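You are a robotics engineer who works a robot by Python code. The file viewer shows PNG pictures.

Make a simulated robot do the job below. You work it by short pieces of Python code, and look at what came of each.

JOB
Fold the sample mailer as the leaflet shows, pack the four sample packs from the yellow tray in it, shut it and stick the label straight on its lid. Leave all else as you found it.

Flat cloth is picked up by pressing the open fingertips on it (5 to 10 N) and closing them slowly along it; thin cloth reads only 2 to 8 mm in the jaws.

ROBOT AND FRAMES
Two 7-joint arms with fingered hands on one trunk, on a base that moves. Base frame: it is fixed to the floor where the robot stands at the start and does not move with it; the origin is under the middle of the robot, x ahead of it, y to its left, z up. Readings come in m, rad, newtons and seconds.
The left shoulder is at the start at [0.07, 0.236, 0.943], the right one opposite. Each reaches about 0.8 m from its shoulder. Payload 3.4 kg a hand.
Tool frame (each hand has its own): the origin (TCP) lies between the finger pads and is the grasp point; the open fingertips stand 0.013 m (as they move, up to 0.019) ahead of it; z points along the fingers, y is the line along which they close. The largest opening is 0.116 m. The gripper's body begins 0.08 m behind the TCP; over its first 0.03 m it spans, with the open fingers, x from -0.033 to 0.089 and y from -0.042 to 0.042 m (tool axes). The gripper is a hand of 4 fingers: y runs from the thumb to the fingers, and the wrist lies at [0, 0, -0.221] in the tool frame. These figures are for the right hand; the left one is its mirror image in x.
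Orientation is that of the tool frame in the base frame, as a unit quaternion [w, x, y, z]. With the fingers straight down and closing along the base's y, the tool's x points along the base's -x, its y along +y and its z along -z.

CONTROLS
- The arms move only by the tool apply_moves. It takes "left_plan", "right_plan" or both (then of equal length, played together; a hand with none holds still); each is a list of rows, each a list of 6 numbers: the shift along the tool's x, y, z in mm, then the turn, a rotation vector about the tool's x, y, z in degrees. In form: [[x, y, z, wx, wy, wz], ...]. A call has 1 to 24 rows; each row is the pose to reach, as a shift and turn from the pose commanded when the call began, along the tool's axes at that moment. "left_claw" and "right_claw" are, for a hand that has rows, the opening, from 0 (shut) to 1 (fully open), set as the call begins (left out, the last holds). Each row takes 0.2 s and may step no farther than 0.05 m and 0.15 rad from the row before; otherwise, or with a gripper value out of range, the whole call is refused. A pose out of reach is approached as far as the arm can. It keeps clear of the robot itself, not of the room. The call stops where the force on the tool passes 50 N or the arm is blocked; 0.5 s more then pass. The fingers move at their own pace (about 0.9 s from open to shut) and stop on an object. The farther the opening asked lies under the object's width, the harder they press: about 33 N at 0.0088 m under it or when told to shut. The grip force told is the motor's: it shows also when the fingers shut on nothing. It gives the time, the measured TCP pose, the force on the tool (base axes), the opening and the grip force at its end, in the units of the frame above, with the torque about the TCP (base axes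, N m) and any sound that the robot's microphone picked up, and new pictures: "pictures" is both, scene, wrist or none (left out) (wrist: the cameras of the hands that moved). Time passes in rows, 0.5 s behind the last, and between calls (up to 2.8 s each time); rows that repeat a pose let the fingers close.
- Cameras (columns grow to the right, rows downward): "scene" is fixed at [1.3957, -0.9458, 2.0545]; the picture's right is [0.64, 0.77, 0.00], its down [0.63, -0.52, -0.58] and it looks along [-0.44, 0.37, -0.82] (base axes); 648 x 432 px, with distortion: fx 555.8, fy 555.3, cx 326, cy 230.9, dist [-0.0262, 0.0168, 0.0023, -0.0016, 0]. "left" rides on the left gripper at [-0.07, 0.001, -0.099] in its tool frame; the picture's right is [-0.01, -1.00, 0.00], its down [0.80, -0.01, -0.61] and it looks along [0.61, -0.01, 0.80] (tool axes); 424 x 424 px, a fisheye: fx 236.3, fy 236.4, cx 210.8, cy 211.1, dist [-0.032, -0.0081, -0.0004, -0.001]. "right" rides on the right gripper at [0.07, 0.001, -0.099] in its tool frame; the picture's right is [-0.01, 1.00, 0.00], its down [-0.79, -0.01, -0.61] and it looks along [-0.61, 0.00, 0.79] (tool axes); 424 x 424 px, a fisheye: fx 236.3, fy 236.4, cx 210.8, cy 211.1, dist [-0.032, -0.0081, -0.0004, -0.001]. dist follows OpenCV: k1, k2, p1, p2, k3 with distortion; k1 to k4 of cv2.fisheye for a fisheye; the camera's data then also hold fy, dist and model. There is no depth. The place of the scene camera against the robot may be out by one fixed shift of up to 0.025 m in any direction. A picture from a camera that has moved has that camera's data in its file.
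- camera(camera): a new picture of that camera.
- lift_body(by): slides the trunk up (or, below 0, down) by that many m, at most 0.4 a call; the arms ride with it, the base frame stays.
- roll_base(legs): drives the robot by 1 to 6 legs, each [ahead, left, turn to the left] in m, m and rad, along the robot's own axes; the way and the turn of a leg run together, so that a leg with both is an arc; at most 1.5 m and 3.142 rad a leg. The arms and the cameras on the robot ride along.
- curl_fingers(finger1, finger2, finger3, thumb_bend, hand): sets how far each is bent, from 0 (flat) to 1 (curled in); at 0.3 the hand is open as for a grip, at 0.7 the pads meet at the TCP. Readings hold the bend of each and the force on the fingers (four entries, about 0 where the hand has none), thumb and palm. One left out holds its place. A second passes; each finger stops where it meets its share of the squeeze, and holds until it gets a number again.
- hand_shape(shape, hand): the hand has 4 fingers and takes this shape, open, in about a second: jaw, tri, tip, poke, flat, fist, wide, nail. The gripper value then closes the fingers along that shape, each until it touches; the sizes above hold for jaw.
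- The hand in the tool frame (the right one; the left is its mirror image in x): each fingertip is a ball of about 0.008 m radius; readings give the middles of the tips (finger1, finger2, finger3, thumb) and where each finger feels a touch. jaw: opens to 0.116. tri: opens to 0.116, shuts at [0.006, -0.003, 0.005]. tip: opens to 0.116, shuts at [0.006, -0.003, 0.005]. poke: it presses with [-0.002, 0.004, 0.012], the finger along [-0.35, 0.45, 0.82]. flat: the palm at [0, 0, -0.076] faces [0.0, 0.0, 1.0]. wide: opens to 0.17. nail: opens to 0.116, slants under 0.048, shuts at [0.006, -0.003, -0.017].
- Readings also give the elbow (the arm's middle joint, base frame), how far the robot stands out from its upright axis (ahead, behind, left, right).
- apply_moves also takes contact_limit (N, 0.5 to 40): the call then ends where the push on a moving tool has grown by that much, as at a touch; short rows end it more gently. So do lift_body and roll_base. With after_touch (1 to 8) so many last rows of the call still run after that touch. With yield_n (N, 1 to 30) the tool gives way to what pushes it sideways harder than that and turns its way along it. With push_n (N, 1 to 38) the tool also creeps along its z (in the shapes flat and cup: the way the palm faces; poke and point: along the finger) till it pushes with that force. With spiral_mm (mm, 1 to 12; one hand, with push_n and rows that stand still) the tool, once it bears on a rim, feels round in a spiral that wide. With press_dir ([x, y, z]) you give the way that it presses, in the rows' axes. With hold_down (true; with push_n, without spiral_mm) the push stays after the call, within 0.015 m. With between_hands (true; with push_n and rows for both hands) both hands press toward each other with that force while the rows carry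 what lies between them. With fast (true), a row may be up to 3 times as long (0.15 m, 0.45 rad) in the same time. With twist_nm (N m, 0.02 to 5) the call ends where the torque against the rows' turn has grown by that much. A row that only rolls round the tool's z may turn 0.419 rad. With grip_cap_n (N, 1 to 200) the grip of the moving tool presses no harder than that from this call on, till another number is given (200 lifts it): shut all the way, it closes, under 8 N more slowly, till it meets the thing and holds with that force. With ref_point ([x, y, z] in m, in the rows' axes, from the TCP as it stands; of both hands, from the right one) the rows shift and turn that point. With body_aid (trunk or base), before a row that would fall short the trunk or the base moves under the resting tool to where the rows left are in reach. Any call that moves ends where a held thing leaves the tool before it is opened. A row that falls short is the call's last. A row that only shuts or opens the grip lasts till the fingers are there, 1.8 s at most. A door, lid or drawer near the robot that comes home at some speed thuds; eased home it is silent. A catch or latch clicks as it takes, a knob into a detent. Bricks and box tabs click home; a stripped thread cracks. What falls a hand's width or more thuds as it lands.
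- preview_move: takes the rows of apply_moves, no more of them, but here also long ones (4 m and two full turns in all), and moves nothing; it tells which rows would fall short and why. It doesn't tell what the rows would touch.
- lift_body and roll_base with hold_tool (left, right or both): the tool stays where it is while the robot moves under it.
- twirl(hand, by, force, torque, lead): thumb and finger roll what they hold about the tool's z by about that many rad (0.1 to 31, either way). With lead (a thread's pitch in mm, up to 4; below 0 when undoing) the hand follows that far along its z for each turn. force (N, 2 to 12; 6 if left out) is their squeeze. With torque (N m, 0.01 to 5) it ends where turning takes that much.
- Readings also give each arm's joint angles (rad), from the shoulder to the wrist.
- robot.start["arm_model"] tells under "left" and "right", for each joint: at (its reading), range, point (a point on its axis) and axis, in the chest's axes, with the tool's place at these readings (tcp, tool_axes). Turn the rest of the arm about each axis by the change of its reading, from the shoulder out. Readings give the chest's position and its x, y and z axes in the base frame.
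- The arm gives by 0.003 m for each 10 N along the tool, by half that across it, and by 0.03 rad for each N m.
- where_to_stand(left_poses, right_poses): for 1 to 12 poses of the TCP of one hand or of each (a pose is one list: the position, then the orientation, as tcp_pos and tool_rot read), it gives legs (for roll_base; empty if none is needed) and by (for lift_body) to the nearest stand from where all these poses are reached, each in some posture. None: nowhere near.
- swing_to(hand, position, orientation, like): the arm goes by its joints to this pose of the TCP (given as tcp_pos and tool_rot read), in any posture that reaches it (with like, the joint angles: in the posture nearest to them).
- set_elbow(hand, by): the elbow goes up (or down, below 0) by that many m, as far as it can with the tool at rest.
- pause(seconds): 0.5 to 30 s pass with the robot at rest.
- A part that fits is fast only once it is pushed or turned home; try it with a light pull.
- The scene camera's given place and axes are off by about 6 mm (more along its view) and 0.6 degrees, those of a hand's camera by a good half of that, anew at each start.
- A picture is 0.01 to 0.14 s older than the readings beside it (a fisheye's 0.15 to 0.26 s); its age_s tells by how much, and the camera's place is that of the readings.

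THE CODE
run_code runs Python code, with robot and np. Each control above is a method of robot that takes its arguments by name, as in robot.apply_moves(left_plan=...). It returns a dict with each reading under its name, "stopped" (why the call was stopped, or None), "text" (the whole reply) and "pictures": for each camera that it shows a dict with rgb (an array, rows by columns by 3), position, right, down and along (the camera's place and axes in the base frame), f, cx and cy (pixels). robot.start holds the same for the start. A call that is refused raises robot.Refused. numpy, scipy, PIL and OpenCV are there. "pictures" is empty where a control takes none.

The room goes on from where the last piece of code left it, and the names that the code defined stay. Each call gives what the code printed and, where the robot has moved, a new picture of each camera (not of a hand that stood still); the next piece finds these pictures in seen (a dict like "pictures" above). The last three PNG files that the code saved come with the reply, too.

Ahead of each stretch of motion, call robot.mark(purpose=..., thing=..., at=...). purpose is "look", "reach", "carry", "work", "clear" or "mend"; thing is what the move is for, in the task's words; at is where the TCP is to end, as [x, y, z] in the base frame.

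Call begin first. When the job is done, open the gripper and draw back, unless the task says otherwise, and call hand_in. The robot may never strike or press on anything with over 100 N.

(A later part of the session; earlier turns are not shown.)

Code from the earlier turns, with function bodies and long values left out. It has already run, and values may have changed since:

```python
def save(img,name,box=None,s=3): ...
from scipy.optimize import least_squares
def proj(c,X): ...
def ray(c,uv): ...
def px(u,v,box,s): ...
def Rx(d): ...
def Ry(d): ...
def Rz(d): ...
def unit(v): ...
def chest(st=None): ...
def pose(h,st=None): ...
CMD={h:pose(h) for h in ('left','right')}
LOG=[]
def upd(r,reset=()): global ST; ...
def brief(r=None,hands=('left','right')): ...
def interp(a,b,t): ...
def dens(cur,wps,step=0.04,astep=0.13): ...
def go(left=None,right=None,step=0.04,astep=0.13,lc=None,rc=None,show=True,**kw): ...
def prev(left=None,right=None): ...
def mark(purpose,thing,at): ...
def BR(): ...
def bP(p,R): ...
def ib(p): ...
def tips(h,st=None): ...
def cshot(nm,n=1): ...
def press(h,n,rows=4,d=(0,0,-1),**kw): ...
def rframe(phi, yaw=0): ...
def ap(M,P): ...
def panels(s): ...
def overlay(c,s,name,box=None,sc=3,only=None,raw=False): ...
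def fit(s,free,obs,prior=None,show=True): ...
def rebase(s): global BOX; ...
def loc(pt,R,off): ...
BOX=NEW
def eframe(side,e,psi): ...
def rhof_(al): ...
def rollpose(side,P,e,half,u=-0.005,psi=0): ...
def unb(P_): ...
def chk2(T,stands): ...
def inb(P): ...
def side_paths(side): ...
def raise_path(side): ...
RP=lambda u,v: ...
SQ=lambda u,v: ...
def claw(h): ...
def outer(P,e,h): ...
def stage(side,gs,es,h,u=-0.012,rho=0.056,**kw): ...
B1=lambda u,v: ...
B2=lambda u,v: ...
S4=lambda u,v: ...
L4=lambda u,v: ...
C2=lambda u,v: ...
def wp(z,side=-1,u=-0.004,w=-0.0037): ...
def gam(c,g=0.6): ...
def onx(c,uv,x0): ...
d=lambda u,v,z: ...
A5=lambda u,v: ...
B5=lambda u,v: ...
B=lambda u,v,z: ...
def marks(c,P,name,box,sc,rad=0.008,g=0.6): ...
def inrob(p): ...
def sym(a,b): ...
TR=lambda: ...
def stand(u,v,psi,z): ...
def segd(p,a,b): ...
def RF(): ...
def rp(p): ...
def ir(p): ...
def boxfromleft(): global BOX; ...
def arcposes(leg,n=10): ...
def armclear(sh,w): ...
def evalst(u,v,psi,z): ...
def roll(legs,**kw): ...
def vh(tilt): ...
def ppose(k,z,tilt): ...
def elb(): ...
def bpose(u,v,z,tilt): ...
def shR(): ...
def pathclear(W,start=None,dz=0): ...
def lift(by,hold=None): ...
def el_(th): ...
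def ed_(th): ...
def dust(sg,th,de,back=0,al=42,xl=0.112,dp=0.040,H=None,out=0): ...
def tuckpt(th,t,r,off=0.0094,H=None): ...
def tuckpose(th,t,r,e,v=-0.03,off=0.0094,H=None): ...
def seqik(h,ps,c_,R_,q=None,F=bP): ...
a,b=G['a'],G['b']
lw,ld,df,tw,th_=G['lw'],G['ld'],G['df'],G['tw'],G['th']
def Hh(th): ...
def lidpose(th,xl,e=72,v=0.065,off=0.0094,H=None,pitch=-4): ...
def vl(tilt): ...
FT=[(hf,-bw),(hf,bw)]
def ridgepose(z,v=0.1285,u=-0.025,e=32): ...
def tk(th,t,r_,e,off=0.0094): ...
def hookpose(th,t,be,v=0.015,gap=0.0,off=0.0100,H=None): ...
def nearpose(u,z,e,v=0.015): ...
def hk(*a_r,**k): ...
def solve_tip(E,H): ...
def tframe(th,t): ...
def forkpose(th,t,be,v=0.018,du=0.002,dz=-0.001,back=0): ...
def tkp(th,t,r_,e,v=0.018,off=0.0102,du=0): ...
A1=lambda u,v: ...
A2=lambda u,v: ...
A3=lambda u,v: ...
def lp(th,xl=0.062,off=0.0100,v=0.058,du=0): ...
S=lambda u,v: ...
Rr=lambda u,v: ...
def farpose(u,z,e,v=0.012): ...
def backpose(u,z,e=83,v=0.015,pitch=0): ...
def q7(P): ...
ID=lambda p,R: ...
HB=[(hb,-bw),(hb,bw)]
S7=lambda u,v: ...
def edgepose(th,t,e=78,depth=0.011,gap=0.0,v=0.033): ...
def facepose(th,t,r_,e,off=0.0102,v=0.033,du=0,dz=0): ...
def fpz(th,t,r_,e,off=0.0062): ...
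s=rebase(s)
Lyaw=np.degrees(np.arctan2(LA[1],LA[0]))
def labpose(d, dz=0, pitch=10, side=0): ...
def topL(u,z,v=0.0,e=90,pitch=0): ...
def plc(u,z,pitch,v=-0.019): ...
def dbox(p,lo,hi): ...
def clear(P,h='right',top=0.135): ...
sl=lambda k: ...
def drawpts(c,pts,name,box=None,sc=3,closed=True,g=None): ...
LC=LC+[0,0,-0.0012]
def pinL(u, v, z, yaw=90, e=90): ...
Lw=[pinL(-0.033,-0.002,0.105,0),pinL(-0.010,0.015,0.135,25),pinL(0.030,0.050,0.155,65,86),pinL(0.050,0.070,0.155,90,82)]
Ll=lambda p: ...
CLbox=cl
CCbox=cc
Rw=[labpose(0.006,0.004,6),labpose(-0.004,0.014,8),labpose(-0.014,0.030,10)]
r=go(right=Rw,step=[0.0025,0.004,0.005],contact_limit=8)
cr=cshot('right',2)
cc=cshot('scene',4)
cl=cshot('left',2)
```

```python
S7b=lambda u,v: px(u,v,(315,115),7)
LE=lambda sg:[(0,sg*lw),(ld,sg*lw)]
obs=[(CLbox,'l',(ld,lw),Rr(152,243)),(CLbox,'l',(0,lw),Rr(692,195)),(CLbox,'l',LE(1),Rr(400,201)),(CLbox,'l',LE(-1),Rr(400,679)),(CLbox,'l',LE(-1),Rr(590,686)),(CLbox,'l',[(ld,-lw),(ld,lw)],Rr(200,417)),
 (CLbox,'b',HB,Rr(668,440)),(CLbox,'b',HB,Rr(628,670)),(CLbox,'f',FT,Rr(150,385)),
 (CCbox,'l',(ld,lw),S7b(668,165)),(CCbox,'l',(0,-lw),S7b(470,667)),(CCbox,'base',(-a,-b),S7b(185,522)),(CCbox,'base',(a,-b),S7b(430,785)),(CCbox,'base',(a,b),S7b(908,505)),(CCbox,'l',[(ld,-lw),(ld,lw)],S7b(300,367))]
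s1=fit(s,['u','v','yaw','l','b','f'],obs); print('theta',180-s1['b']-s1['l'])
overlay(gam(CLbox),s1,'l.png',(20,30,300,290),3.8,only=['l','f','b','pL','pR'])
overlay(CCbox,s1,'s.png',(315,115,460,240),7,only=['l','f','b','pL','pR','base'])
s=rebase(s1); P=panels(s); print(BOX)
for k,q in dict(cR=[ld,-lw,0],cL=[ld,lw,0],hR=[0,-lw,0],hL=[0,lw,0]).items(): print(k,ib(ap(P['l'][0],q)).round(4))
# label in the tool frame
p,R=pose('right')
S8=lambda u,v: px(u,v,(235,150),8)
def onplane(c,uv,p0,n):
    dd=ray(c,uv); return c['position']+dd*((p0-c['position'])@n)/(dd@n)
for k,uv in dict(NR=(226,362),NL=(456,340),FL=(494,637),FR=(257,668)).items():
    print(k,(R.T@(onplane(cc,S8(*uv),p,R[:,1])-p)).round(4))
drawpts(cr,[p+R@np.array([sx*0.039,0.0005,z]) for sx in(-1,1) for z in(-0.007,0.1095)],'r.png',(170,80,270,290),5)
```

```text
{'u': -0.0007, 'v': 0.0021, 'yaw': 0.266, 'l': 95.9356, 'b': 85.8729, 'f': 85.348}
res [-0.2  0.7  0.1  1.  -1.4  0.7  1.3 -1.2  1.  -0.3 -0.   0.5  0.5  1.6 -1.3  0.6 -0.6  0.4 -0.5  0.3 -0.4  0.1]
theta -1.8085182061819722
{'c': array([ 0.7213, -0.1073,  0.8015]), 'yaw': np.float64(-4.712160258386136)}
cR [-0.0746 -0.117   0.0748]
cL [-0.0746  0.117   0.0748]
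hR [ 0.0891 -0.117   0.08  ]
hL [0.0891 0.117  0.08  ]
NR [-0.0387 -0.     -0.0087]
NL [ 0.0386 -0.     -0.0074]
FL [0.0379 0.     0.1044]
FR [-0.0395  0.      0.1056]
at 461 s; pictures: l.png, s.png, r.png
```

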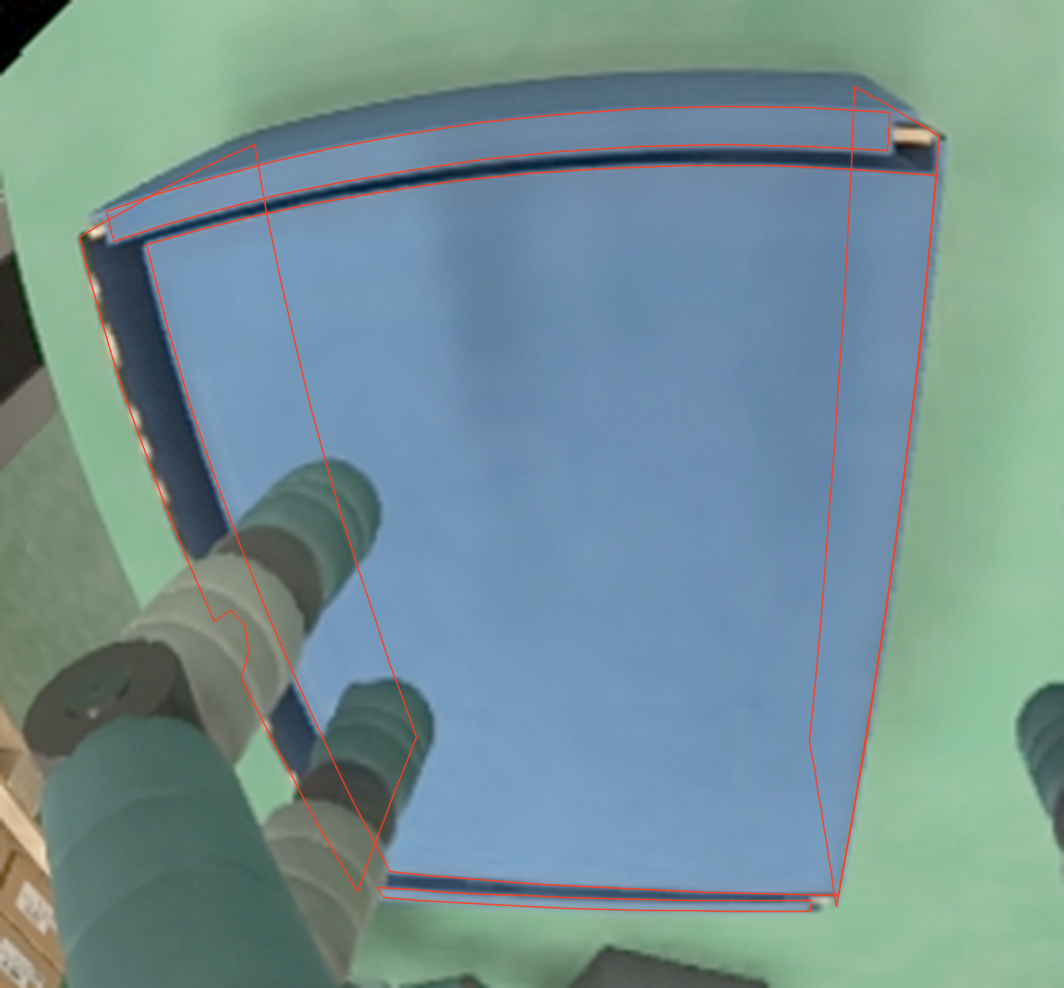

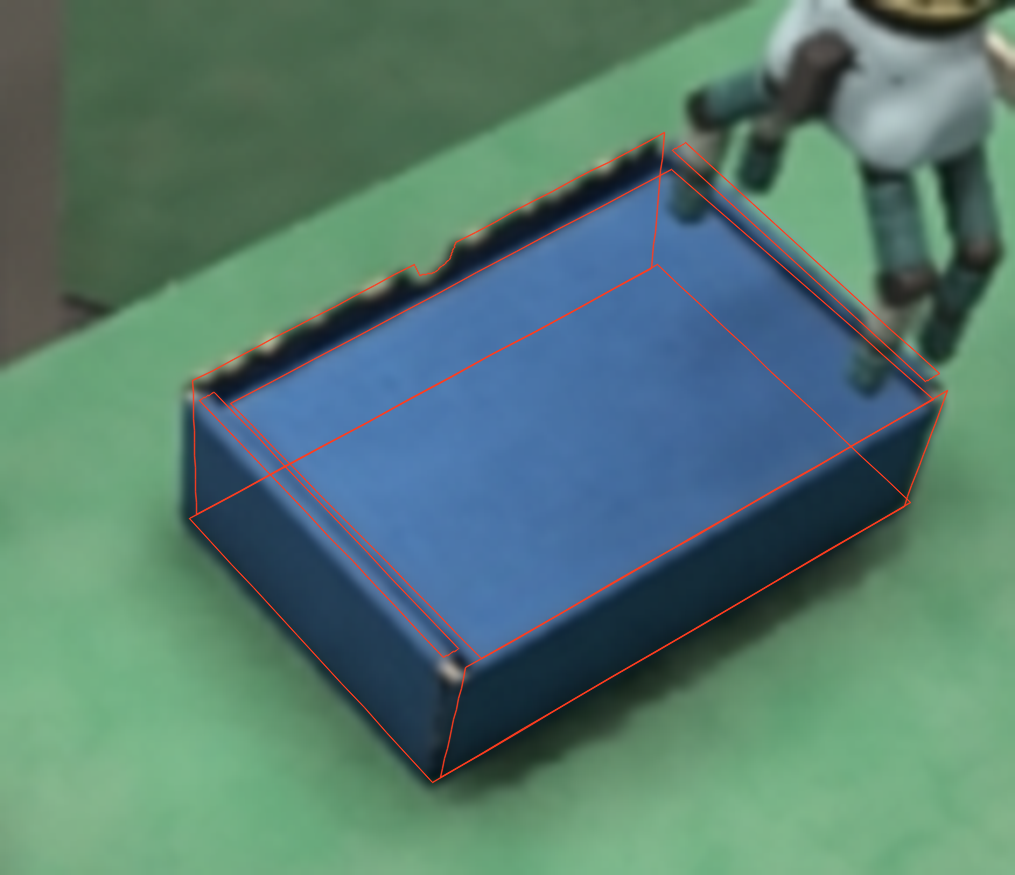

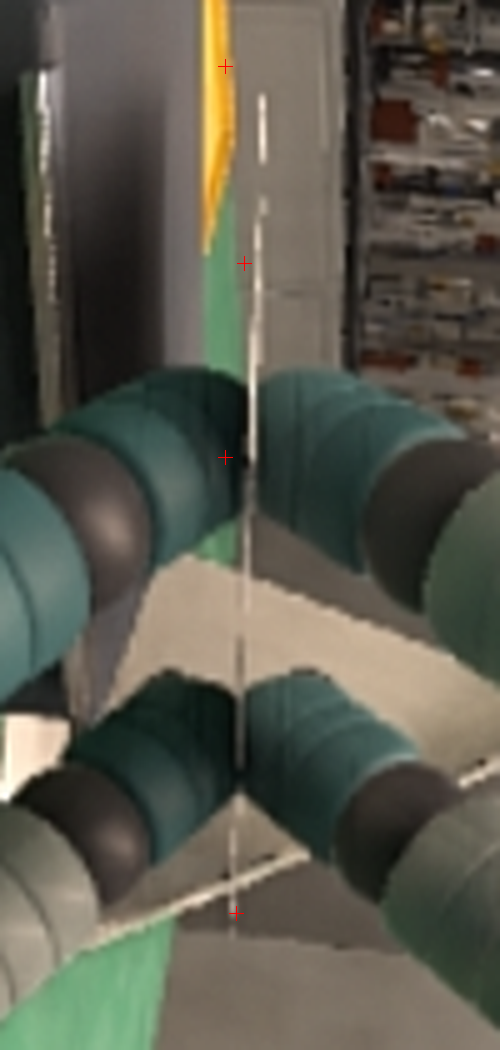

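```python
FE=np.array([-0.0008,0.0055,0.1085]); LV=-0.019
def lpose(p,uf,zf,v=LV,yaw=0.4): return bP(*loc([uf,v,zf],rframe(p,yaw),FE))
end=lpose(25,0.0655,0.090)
st=CMD['right']
def mid(k,dz,du=0):
    P=interp(st,lpose(20,0.0655,0.112),k); return (P[0]+[0,0,dz]+BR()@[du,0,0],P[1])
Rw=[mid(0.15,0.015),mid(0.45,0.018),mid(0.75,0.010),lpose(22,0.0655,0.106,v=LV-0.012),end]
c0,R0=chest(); print(seqik('right',list(enumerate(Rw)),c0,R0,F=ID))
dd=dens(CMD,{'right':Rw},0.035,0.13)['right']
print([tuple(int(x) for x in clear(P,top=0.081)) for P in dd]); print([round(float(ib(P[0]+P[1]@FE)[2]),3) for P in dd])
prev(right=Rw)
```

```text
0:0.42(j4) 1:0.38(j4) 2:0.45(j4) 3:0.53(j4) 4:0.57(j4)
[(88, 61, 44), (80, 72, 54), (72, 77, 64), (56, 83, 81), (29, 88, 104), (12, 90, 130), (12, 92, 158), (13, 94, 188), (14, 95, 219), (14, 95, 251), (6, 87, 261)]
[0.101, 0.11, 0.113, 0.116, 0.119, 0.118, 0.118, 0.117, 0.111, 0.106, 0.09]
every row is in reach
right fingertips at the last pose, as now bent (base frame): [[0.695, -0.106, 0.935], [0.691, -0.143, 0.935], [0.686, -0.143, 0.924], [0.69, -0.105, 0.925]]
at 461 s; pictures: scene
```

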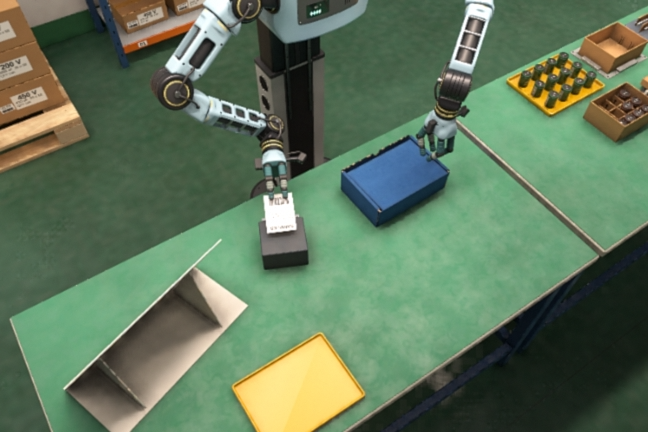

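```python
Rw=[mid(0.15,0.016),mid(0.45,0.022),mid(0.75,0.014),lpose(22,0.0655,0.108,v=LV-0.012),end]
mark('carry','label',end[0])
r=go(right=Rw,step=[0.025,0.04,0.04,0.025,0.009])
print(r['right_touch'])
cr=cshot('right',2); cc=cshot('scene',4); cl=cshot('left',2)
p,R=pose('right'); LCn=[p+R@np.array(q) for q in([-0.039,0,-0.008],[0.039,0,-0.008],[0.0382,0.0055,0.1085],[-0.0398,0.0055,0.1085])]
print(np.array([ib(q) for q in LCn]).round(4))
drawpts(cr,LCn,'r.png',None,2.6); drawpts(cc,LCn,'s.png',(330,115,455,230),8); drawpts(cl,LCn,'l.png',(50,150,270,330),5)
```

```text
t=465.1 stopped=None
  right [ 0.6849 -0.1255  0.9315] z [ 0.903 -0.072 -0.423] x [ 0.078  0.997 -0.002] F [0.5, 0.6, -0.3] w 0.0 g 10.0 ff [10.7, 7.9, 7.8, 0.0, 10.9, 0.0] err [ 0.1 -2.3 -0.9]
  > right joints allow a turn about the tool's z of: [2.094, -5.585]
[[0.0188, 0.0012, 0.0055], [-0.0179, 0.0001, 0.0044], [-0.0188, 0.0, 0.0034], [0.0186, 0.0011, 0.0034]]
[[-0.0419 -0.0602  0.1335]
 [-0.0422  0.0178  0.1333]
 [ 0.0657  0.0174  0.089 ]
 [ 0.066  -0.0606  0.0892]]
at 465 s; pictures: scene, right, r.png, s.png, l.png
```

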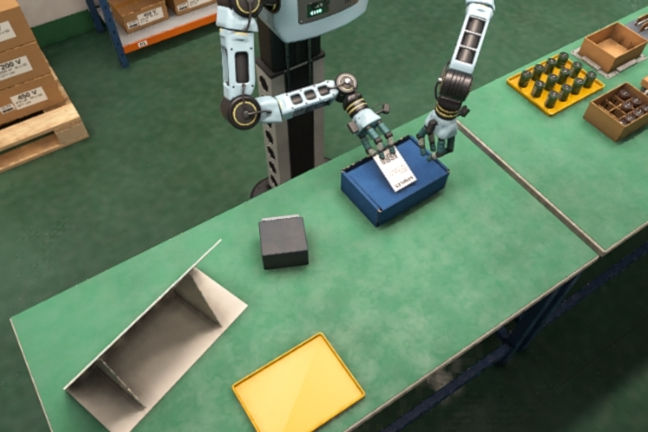

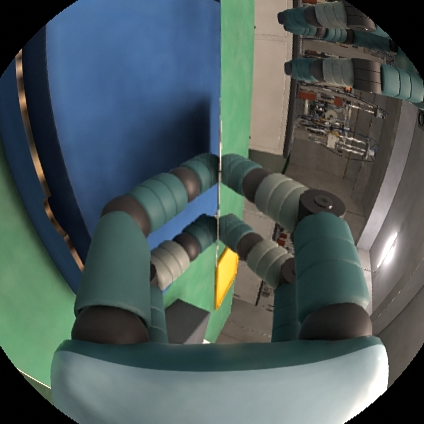

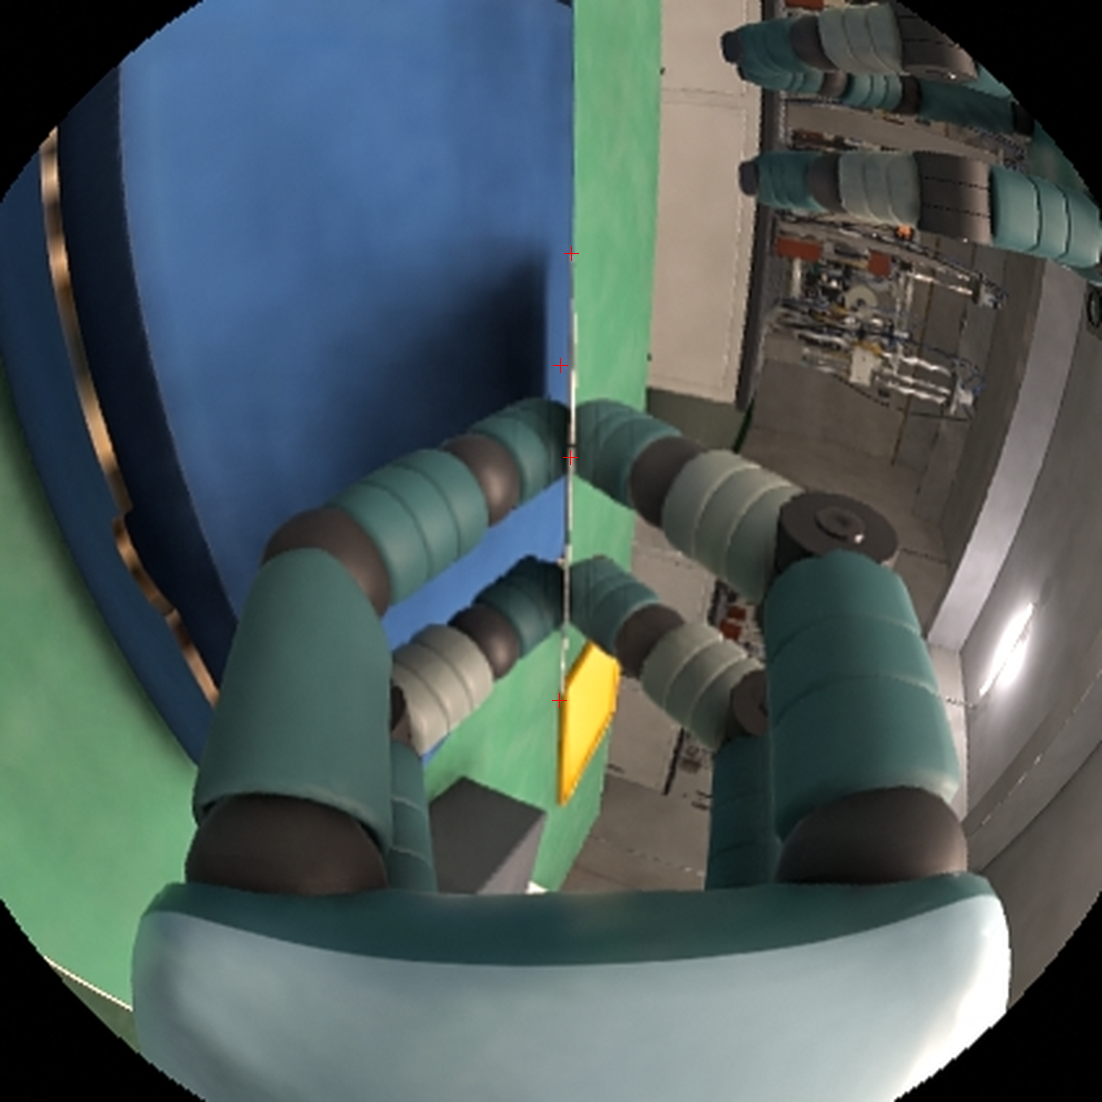

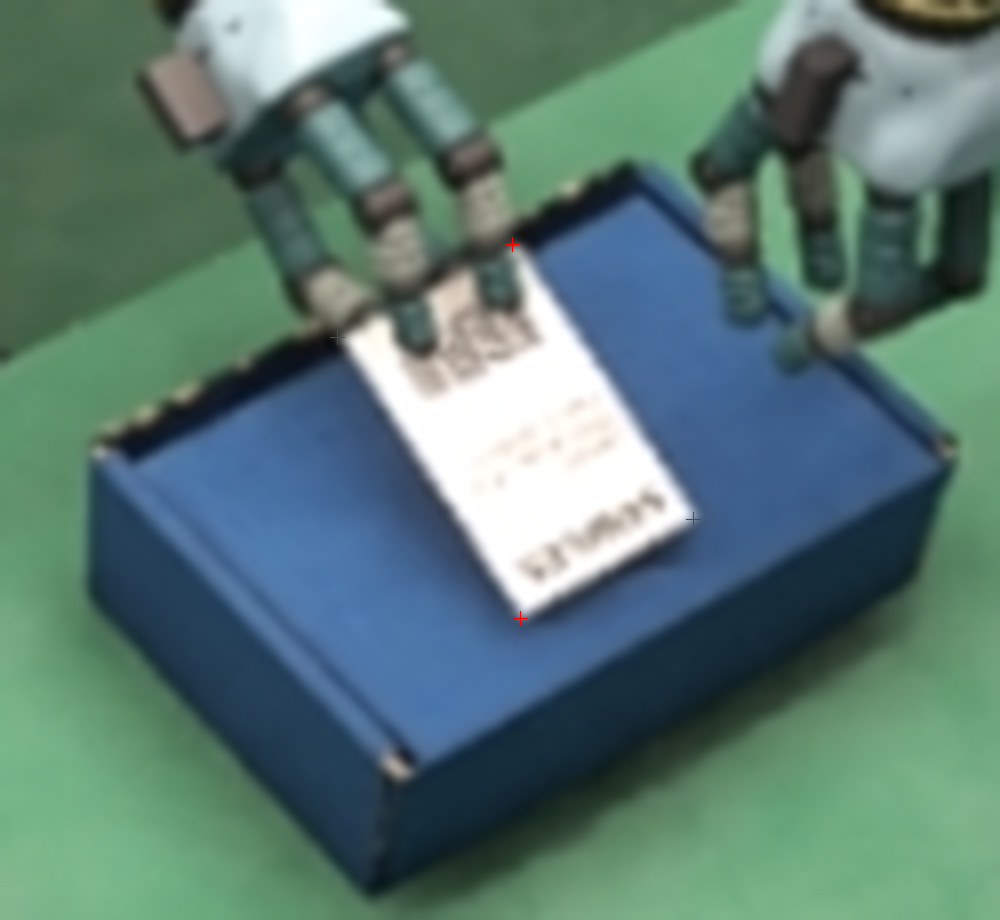

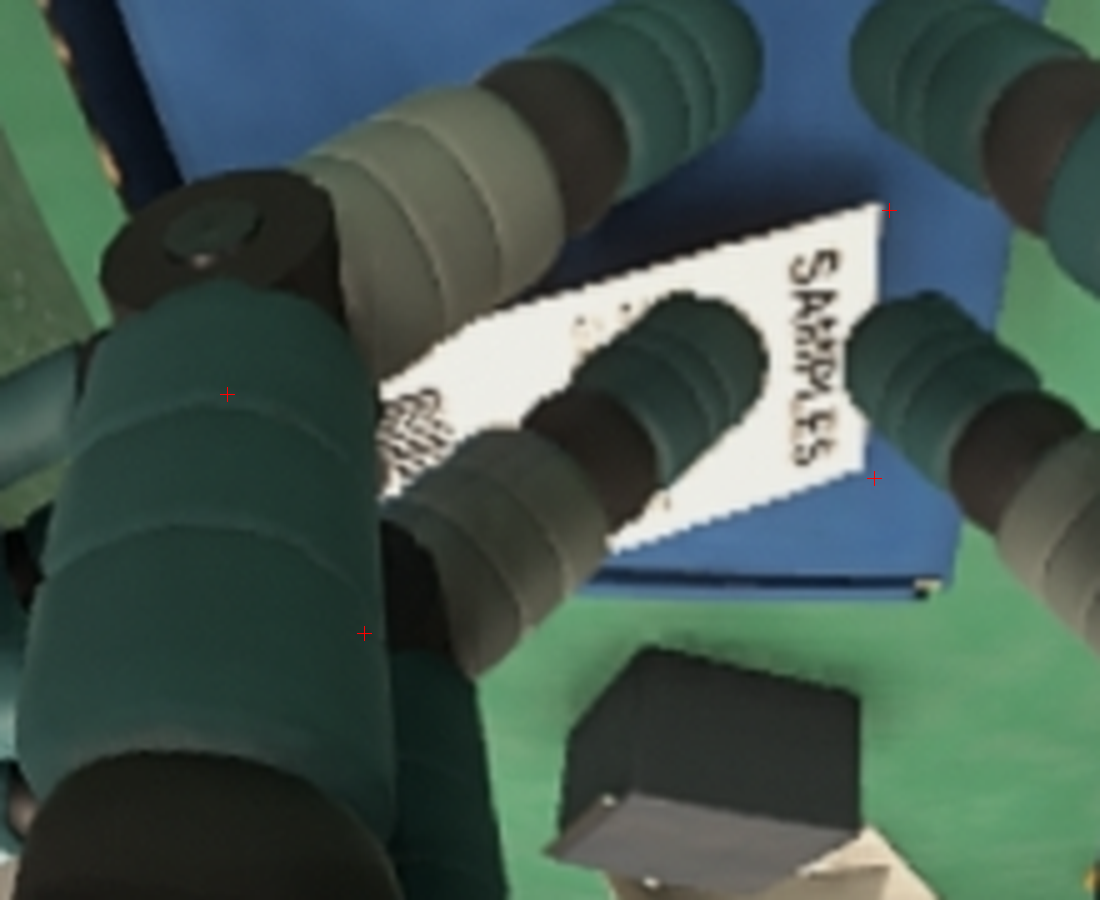

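```python
L5=lambda u,v: px(u,v,(50,150),5)
n_=unit(np.cross(LCn[1]-LCn[0],LCn[3]-LCn[0]))
FLc=ib(onplane(cl,L5(880,203),LCn[2],n_)); FRc=ib(onplane(cl,L5(864,469),LCn[2],n_)); e1=ib(onplane(cl,L5(500,312),LCn[2],n_)); e2=ib(onplane(cl,L5(612,551),LCn[2],n_))
print(FLc.round(4),FRc.round(4),e1.round(4),e2.round(4))
print('far edge',np.degrees(np.arctan2(-(FLc-FRc)[0],(FLc-FRc)[1])).round(2),'sides',np.degrees(np.arctan2((FLc-e1)[1],(FLc-e1)[0])).round(2),np.degrees(np.arctan2((FRc-e2)[1],(FRc-e2)[0])).round(2))
# sub-pixel edges in the scene picture
from scipy import ndimage as ndi
def edgefit(c,A,Bq,nrm,chan,halfw=0.006,N=40,k0=0.12,k1=0.88):
    im=c['rgb'].astype(float)@np.array(chan,float); out=[]
    dirn=unit(Bq-A); side=np.cross(nrm,dirn); ts=np.linspace(-halfw,halfw,61)
    for k in np.linspace(k0,k1,N):
        X=A+(Bq-A)*k+ts[:,None]*side; uv=proj(c,X); v=ndi.map_coordinates(im,[uv[:,1],uv[:,0]],order=3)
        g=np.abs(np.gradient(ndi.gaussian_filter1d(v,2))); j=np.argmax(g[4:-4])+4; w=g[j-4:j+5]**3
        out.append((k*np.linalg.norm(Bq-A),(ts[j-4:j+5]*w).sum()/w.sum()))
    o=np.array(out); so=least_squares(lambda x:(x[0]+x[1]*(o[:,0]-o[:,0].mean())-o[:,1])*1000,[0,0],loss='soft_l1',f_scale=0.3)
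    return round(so.x[0]*1000,1),round(np.degrees(so.x[1]),2),round(float(np.std(so.fun)),2)
print('label right',edgefit(cc,LCn[0],LCn[3],-n_*np.sign(-n_[2]),[1,0,0]),'left',edgefit(cc,LCn[1],LCn[2],-n_*np.sign(-n_[2]),[1,0,0]),'far',edgefit(cc,LCn[3],LCn[2],-n_*np.sign(-n_[2]),[1,0,0],halfw=0.004))
up=np.array([0,0,1.])
print('hinge scene',edgefit(cc,B(0.090,-0.117,0.081),B(0.090,0.117,0.081),up,[0,0,1]),'crease scene',edgefit(CCbox,B(-0.075,-0.117,0.076),B(-0.075,0.117,0.076),up,[0,0,1],halfw=0.005))
print('hinge left cam',edgefit(CLbox,B(0.090,-0.117,0.081),B(0.090,0.117,0.081),up,[0,1,-1]),'hinge right cam',edgefit(cr,B(0.090,0.0,0.081),B(0.090,0.117,0.081),up,[0,1,-1],halfw=0.012),'crease right cam',edgefit(cr,B(-0.075,-0.03,0.076),B(-0.075,0.10,0.076),up,[0,0,1],halfw=0.004))
print('label axis in box',np.degrees(np.arctan2(*(BR().T@(LCn[2]-LCn[1]))[[1,0]])))
```

```text
[0.0639 0.0195 0.0897] [ 0.0636 -0.056   0.0901] [0.0021 0.0184 0.1151] [ 0.0105 -0.0566  0.1119]
far edge -0.23 sides 1.02 0.64
label right (np.float64(0.9), np.float64(-0.32), 0.23) left (np.float64(1.6), np.float64(-0.09), 0.25) far (np.float64(-0.0), np.float64(0.05), 0.24)
hinge scene (np.float64(-2.9), np.float64(0.09), 0.2) crease scene (np.float64(-0.3), np.float64(0.04), 0.27)
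hinge left cam (np.float64(0.2), np.float64(-0.25), 0.13) hinge right cam (np.float64(3.6), np.float64(-0.09), 0.28) crease right cam (np.float64(1.5), np.float64(-0.05), 0.76)
label axis in box -0.25492199337129573
at 465 s; pictures: none, as the robot has not moved
```

```python
def pin(u,z,v=LV,lean=7,e=90):
    R=Ry(-lean)@Rx(-(90-e))@Rz(-90)@eframe(1,90,0)
    return bP(*loc([u,v,z],R,[0,0.012,0.004]))
Rw=[lpose(25,0.066,0.086,v=LV+0.0012,yaw=0.5),lpose(25,0.0665,0.082,v=LV+0.0015,yaw=0.5),lpose(25,0.0665,0.0797,v=LV+0.0015,yaw=0.5)]
Lw=[pin(0.049,0.140,0.020,4,86),pin(0.053,0.118,-0.013,7,89),pin(0.054,0.102)]
c0,R0=chest(); print(seqik('left',list(enumerate(Lw)),c0,R0,F=ID))
prev(left=Lw,right=Rw)
mark('carry','label (set its far edge on the lid)',Rw[-1][0])
r=go(left=Lw,right=Rw,step=[0.025,0.016,0.007])
print('L tips',np.array([ib(p) for p in tips('left')]).round(4)); print('R tips',np.array([ib(p) for p in tips('right')]).round(4))
cr=cshot('right',2); cc=cshot('scene',4); cl=cshot('left',2)
save(cr['rgb'],'r.png',None,2.6); save(cc['rgb'],'s.png',(330,115,455,230),8); save(cl['rgb'],'l.png',None,2.6)
```

```text
0:0.64(j2) 1:0.49(j2) 2:0.43(j2)
every row is in reach
left fingertips at the last pose, as now bent (base frame): [[0.775, -0.111, 0.901], [0.772, -0.149, 0.902], [0.796, -0.151, 0.905], [0.799, -0.113, 0.904]]
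right fingertips at the last pose, as now bent (base frame): [[0.695, -0.104, 0.925], [0.692, -0.142, 0.925], [0.687, -0.142, 0.914], [0.691, -0.104, 0.914]]
t=467.2 stopped=None
  left [ 0.784  -0.1304  0.906 ] z [ 0.118 -0.008 -0.993] x [-0.082 -0.997 -0.002] F [-0.2, -0.3, -0.2] w 0.0075 g 0.0 ff [0.0, 0.0, 0.0, 0.0, 0.1, 0.1] err [-1.   1.2 -2.9]
  right [ 0.6858 -0.1218  0.9213] z [ 0.903 -0.072 -0.423] x [ 0.078  0.997 -0.002] F [0.0, -0.3, 0.8] w 0.0 g 9.8 ff [11.5, 6.6, 6.5, 0.1, 11.5, 0.1] err [-0.1  0.2 -0.8]
  > left joints allow a turn about the tool's z of: [4.014, -1.92]
  > right joints allow a turn about the tool's z of: [2.094, -5.585]
L tips [[ 0.0528  0.0007  0.098 ]
 [ 0.0524 -0.0363  0.0993]
 [ 0.0775 -0.0369  0.1019]
 [ 0.0765  0.0007  0.101 ]]
R tips [[-0.0286  0.0014  0.1236]
 [-0.0273 -0.036   0.1235]
 [-0.0333 -0.0365  0.1123]
 [-0.0331  0.0024  0.1132]]
at 467 s; pictures: scene, right, left, r.png, s.png, l.png
```

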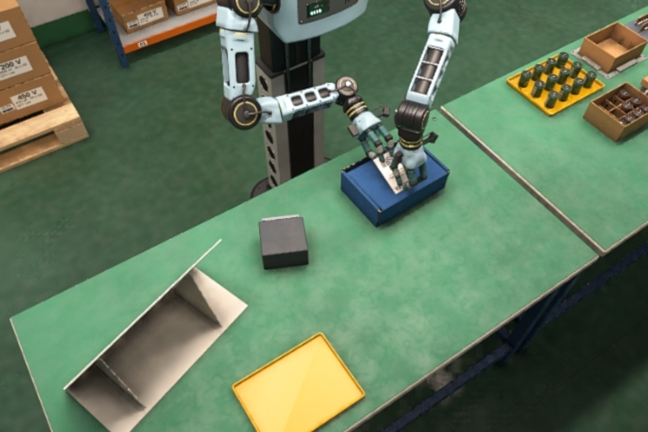

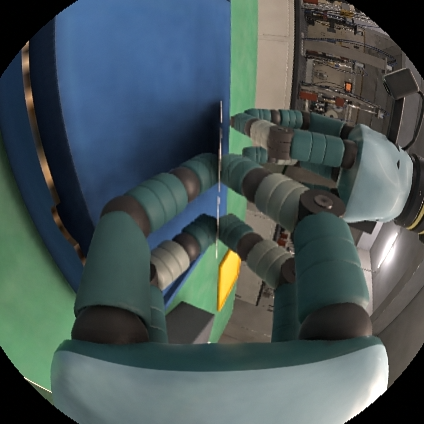

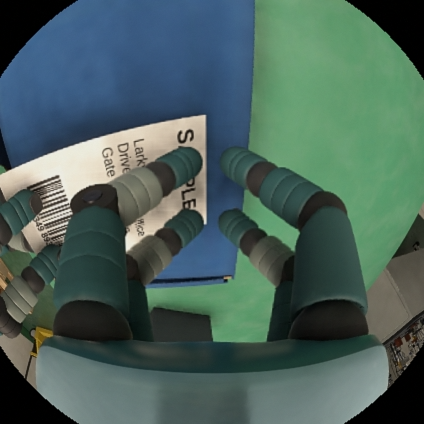

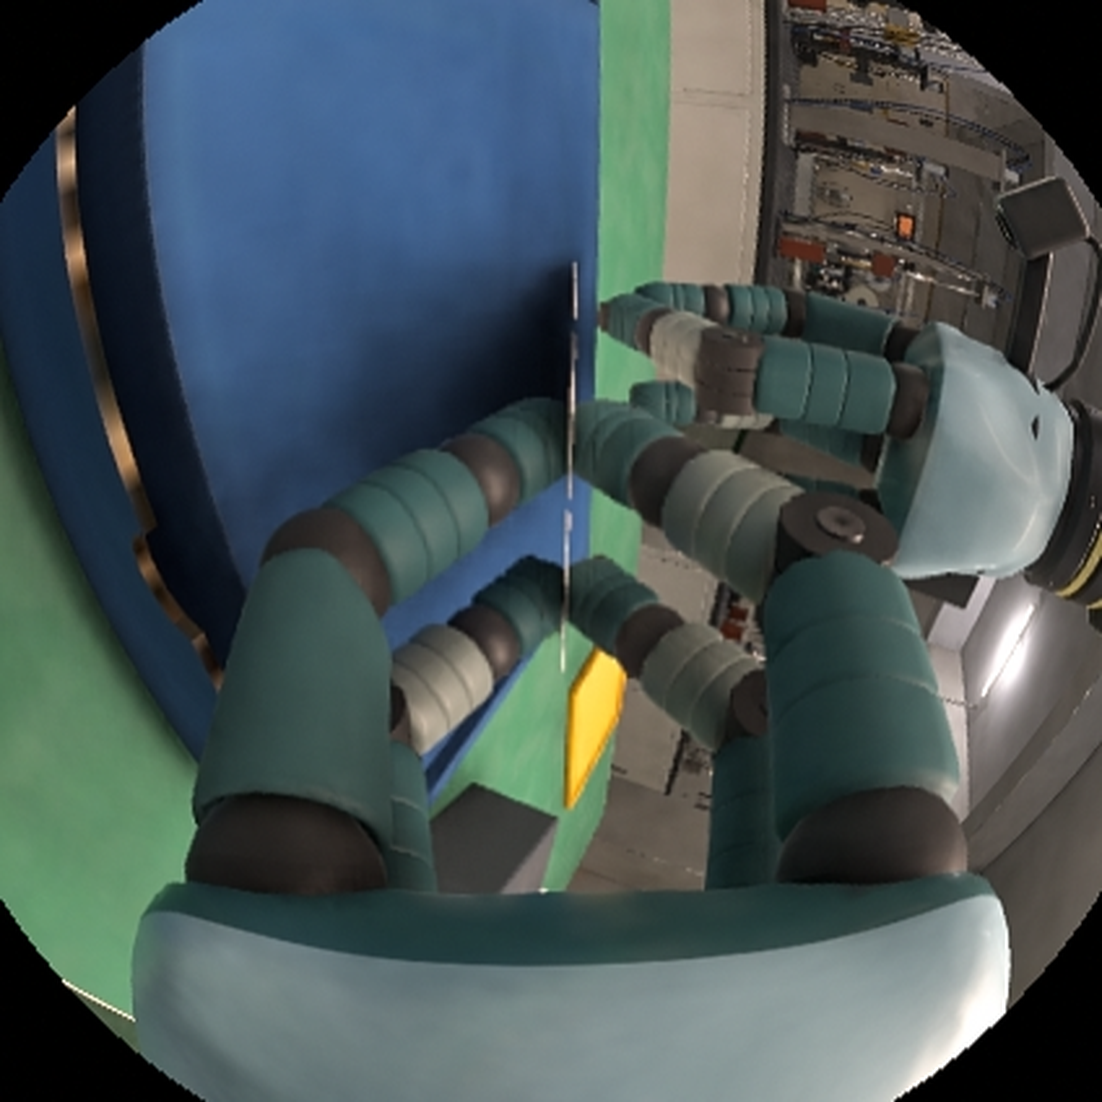

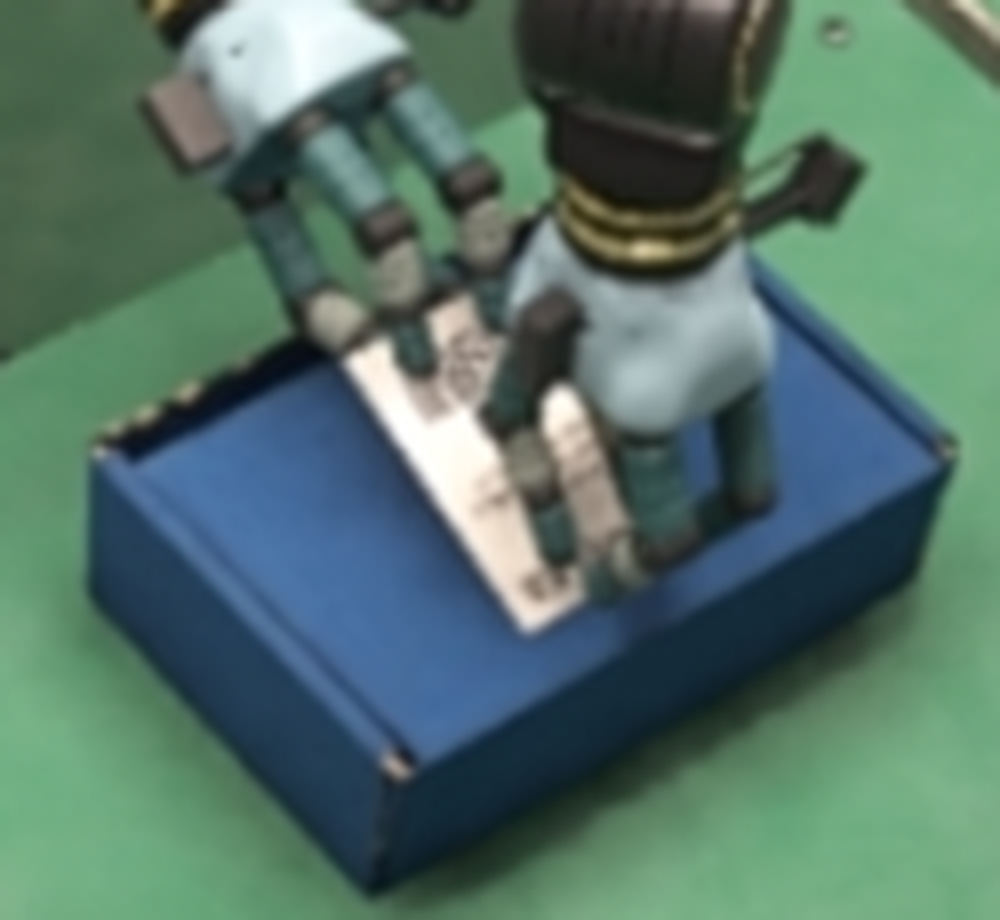

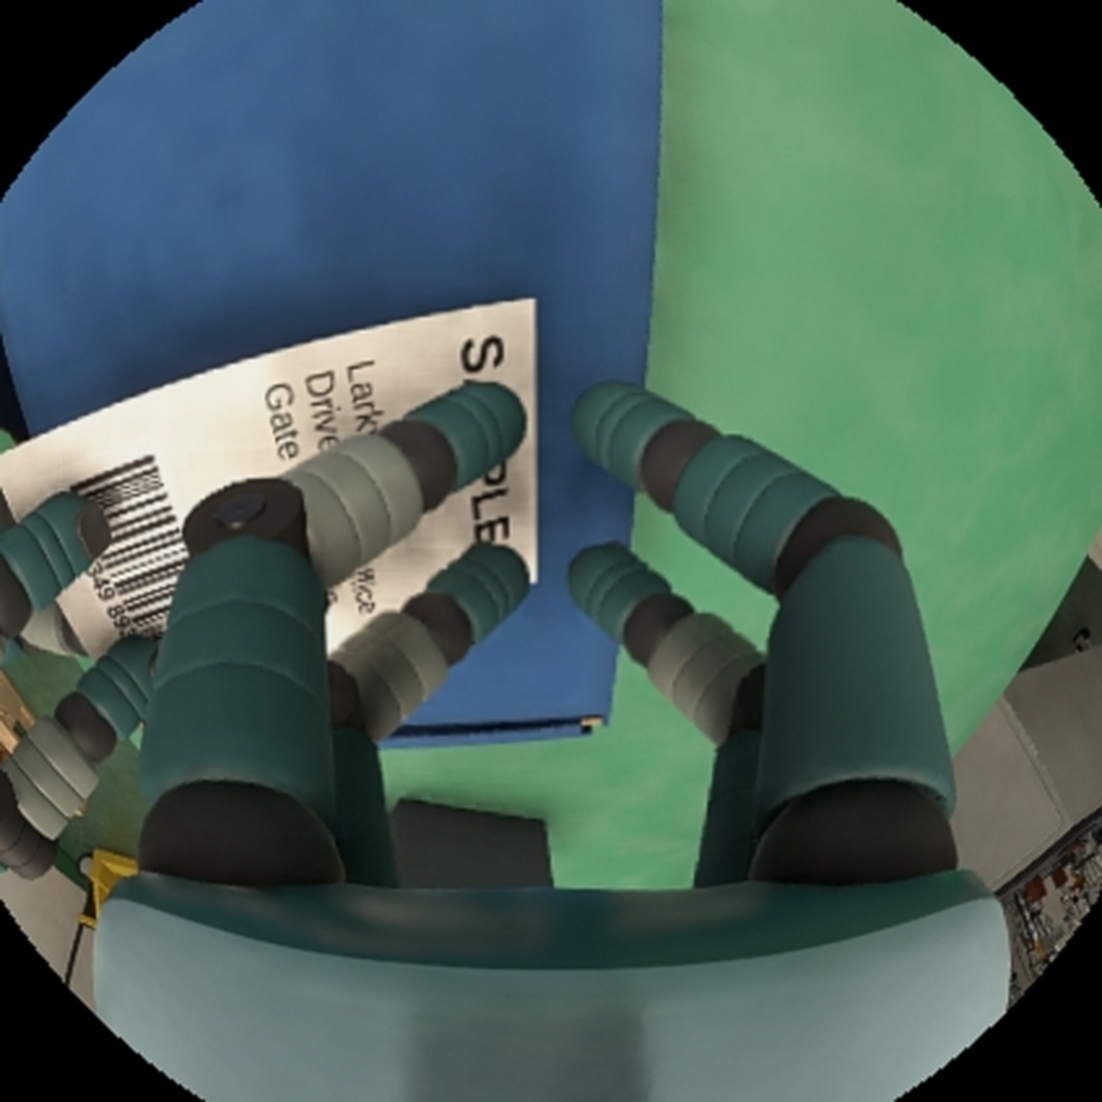

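```python
P=panels(s); nl=P['l'][0][:3,2]; nl=nl*np.sign(nl[2]); pl0=ap(P['l'][0],[0.08,0,0])+nl*0.0014
print('far corners on lid plane',ib(onplane(cl,Rr(535,298),pl0,nl)).round(4),ib(onplane(cl,Rr(537,583),pl0,nl)).round(4),'scene',ib(onplane(cc,px(531,635,(330,115),8),pl0,nl)).round(4))
mark('work','label (pin its far end)',pin(0.053,0.094)[0])
r=press('left',3.5,rows=5,hold_down=True)
brief(r,['right']); print(r['left_touch'])
print('L tips',np.array([ib(p) for p in tips('left')]).round(4))
cr=cshot('right',2); cl=cshot('left',2)
save(cr['rgb'],'r.png',(140,70,320,280),5); save(cl['rgb'],'l.png',None,2.6)
```

```text
far corners on lid plane [0.0656 0.0197 0.0807] [ 0.0654 -0.0556  0.0806] scene [ 0.0693 -0.0571  0.0808]
t=468.7 stopped=None
  left [ 0.7861 -0.1313  0.9024] z [ 0.118 -0.008 -0.993] x [-0.085 -0.996 -0.002] F [-0.7, -0.4, 0.1] w 0.0075 g 0.1 ff [0.1, 0.0, 0.0, 0.0, 0.1, 0.0] err [0. 0. 0.]
  > left joints allow a turn about the tool's z of: [4.014, -1.92]
t=468.7 stopped=None
  right [ 0.6858 -0.1218  0.9213] z [ 0.903 -0.072 -0.423] x [ 0.078  0.997 -0.002] F [-0.6, -0.3, 0.6] w 0.0 g 10.1 ff [11.7, 6.7, 6.4, 0.1, 11.6, 0.0] err [-0.1  0.2 -0.8]
  > left joints allow a turn about the tool's z of: [4.014, -1.92]
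Traceback (most recent call last):
  File "code243", line 5, in <module>
    brief(r,['right']); print(r['left_touch'])
                              ~^^^^^^^^^^^^^^
KeyError: 'left_touch'
at 469 s; pictures: scene, left
```

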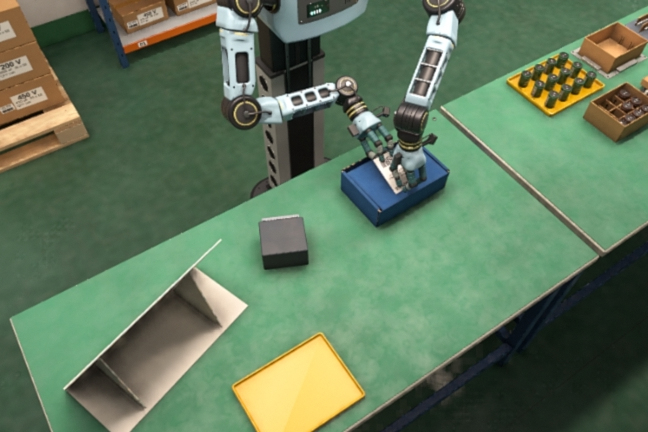

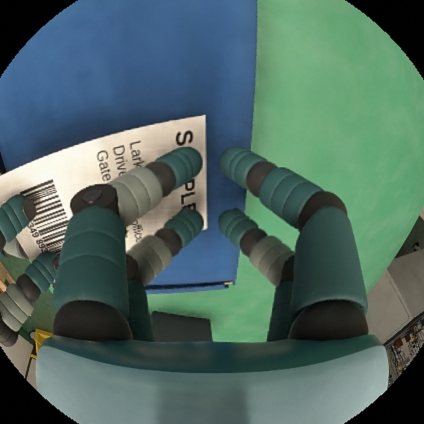

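```python
print(r['text'][-600:])
print('L tips',np.array([ib(p) for p in tips('left')]).round(4))
cr=cshot('right',2); cl=cshot('left',2)
save(cr['rgb'],'r.png',(190,85,270,175),11); save(cl['rgb'],'l.png',(140,100,280,250),7)
```

```text
-0.0065, 0.004], [0.0198, -0.0054, 0.0039]]
right_touch: [[0.0194, 0.001, 0.0035], [-0.019, -0.0004, 0.004], [-0.0187, -0.0008, 0.0027], [0.0202, 0.0001, 0.0039]]
right_joint angles: [0.41, 0.424, -1.45, 1.901, -0.681, -1.407, 1.536]
right_elbow: [0.4005, -0.3945, 1.051]
left joints allow a turn about the tool's z of: [4.014, -1.92]
trunk travel left (down, up): [-0.796, 0.144]
robot x, y, heading: [0.2571, -0.0567, -0.101]
stands out: [0.583, 0.263, 0.297, 0.38]
chest position: [0.2581, -0.0595, 1.2903]
chest axes: [[0.9948, -0.1015, -0.0026], [0.1015, 0.9948, 0.0004], [0.0025, -0.0007, 1.0]]
L tips [[ 0.055   0.      0.0944]
 [ 0.0545 -0.037   0.0957]
 [ 0.0796 -0.0376  0.0983]
 [ 0.0788 -0.      0.0974]]
at 469 s; pictures: r.png, l.png
```

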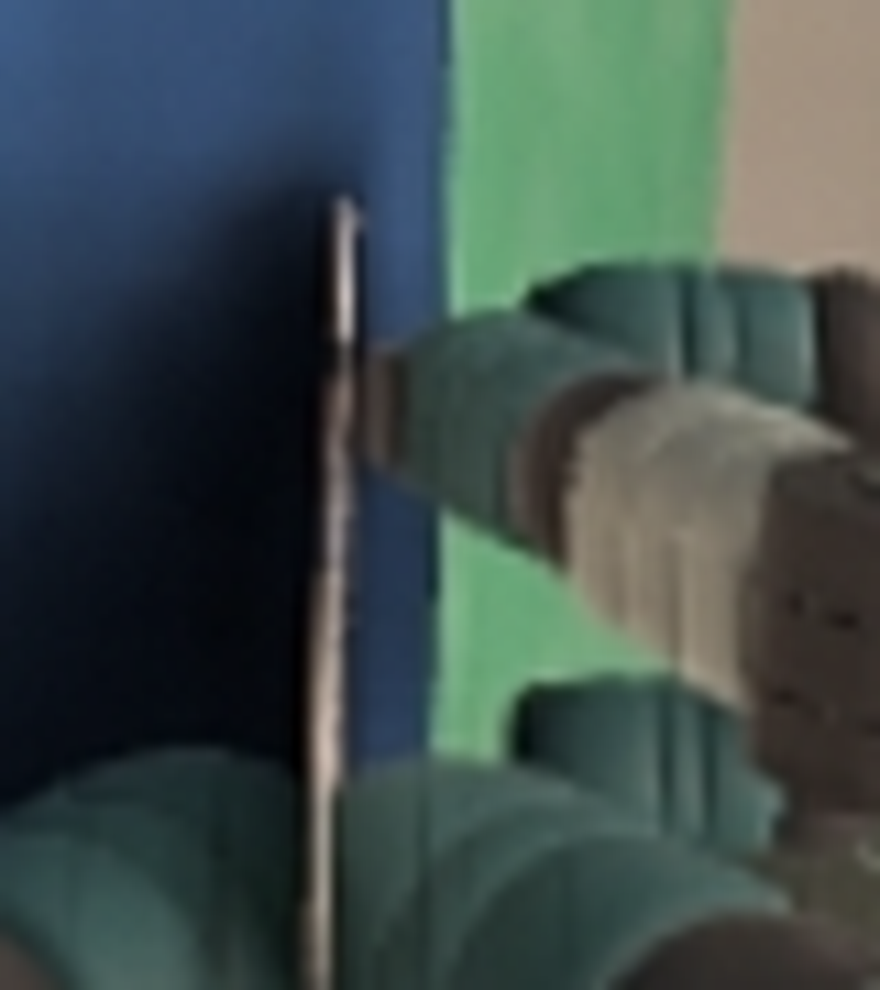

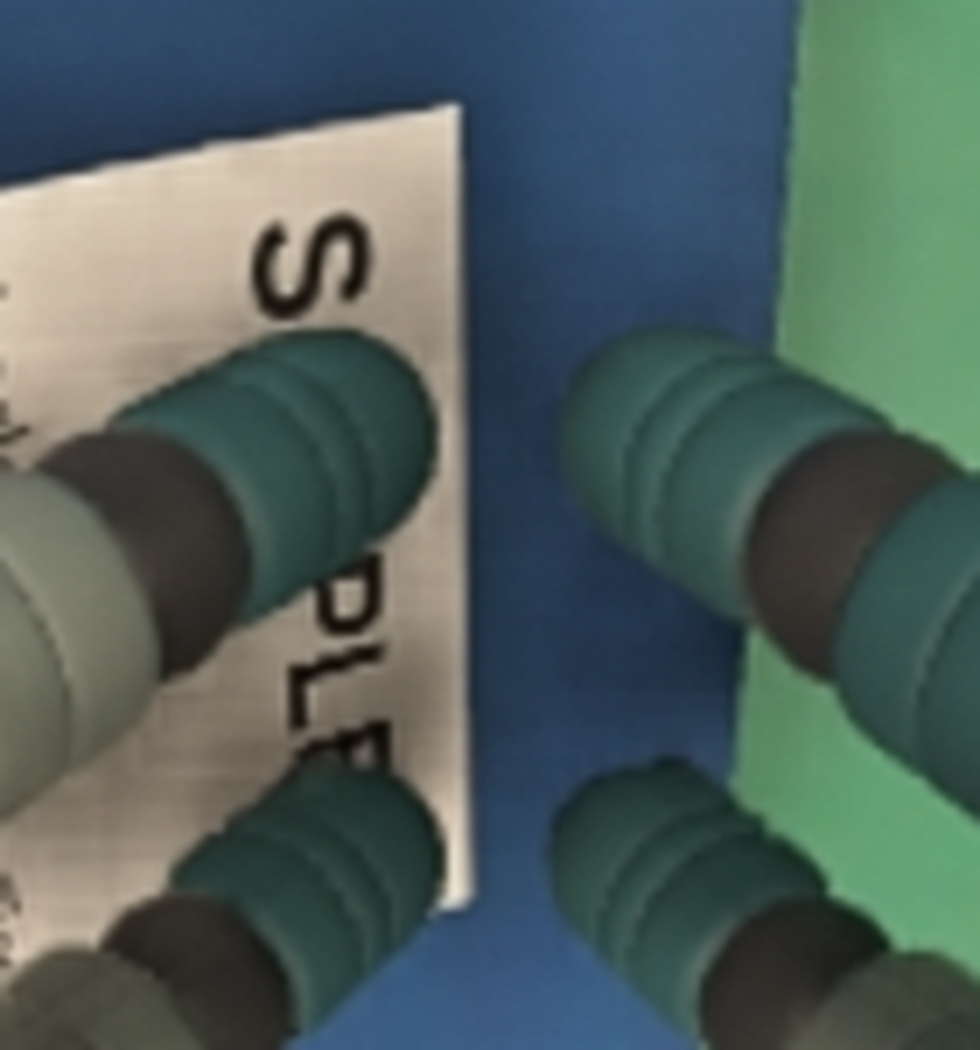

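```python
r=press('left',4,rows=5,hold_down=True)
brief(r,['right']); print(r.get('left_touch'))
print('L tips',np.array([ib(p) for p in tips('left')]).round(4))
cr=cshot('right',2); cl=cshot('left',2)
save(cr['rgb'],'r.png',(140,70,320,280),5); save(cl['rgb'],'l.png',None,2.6)
```

```text
t=470.3 stopped=None
  left [ 0.7853 -0.1307  0.8997] z [ 0.118 -0.008 -0.993] x [-0.083 -0.997 -0.002] F [0.9, -0.4, 3.8] w 0.0072 g 0.1 ff [1.9, 1.8, 0.0, 0.0, 0.0, 0.0] err [0. 0. 0.]
  > left joints allow a turn about the tool's z of: [4.014, -1.92]
t=470.3 stopped=None
  right [ 0.6856 -0.1217  0.9213] z [ 0.903 -0.07  -0.423] x [ 0.076  0.997 -0.004] F [-0.5, 0.6, 0.4] w 0.0 g 10.5 ff [10.7, 7.4, 6.3, 0.0, 12.0, 0.1] err [-0.3  0.3 -0.8]
  > left joints allow a turn about the tool's z of: [4.014, -1.92]
[[-0.0172, 0.0109, 0.0138], [0.0211, 0.0112, 0.0128], None, None]
L tips [[ 0.0551  0.0014  0.0933]
 [ 0.0569 -0.0366  0.0937]
 [ 0.0788 -0.0371  0.0956]
 [ 0.0779  0.0005  0.0947]]
at 470 s; pictures: scene, r.png, l.png
```

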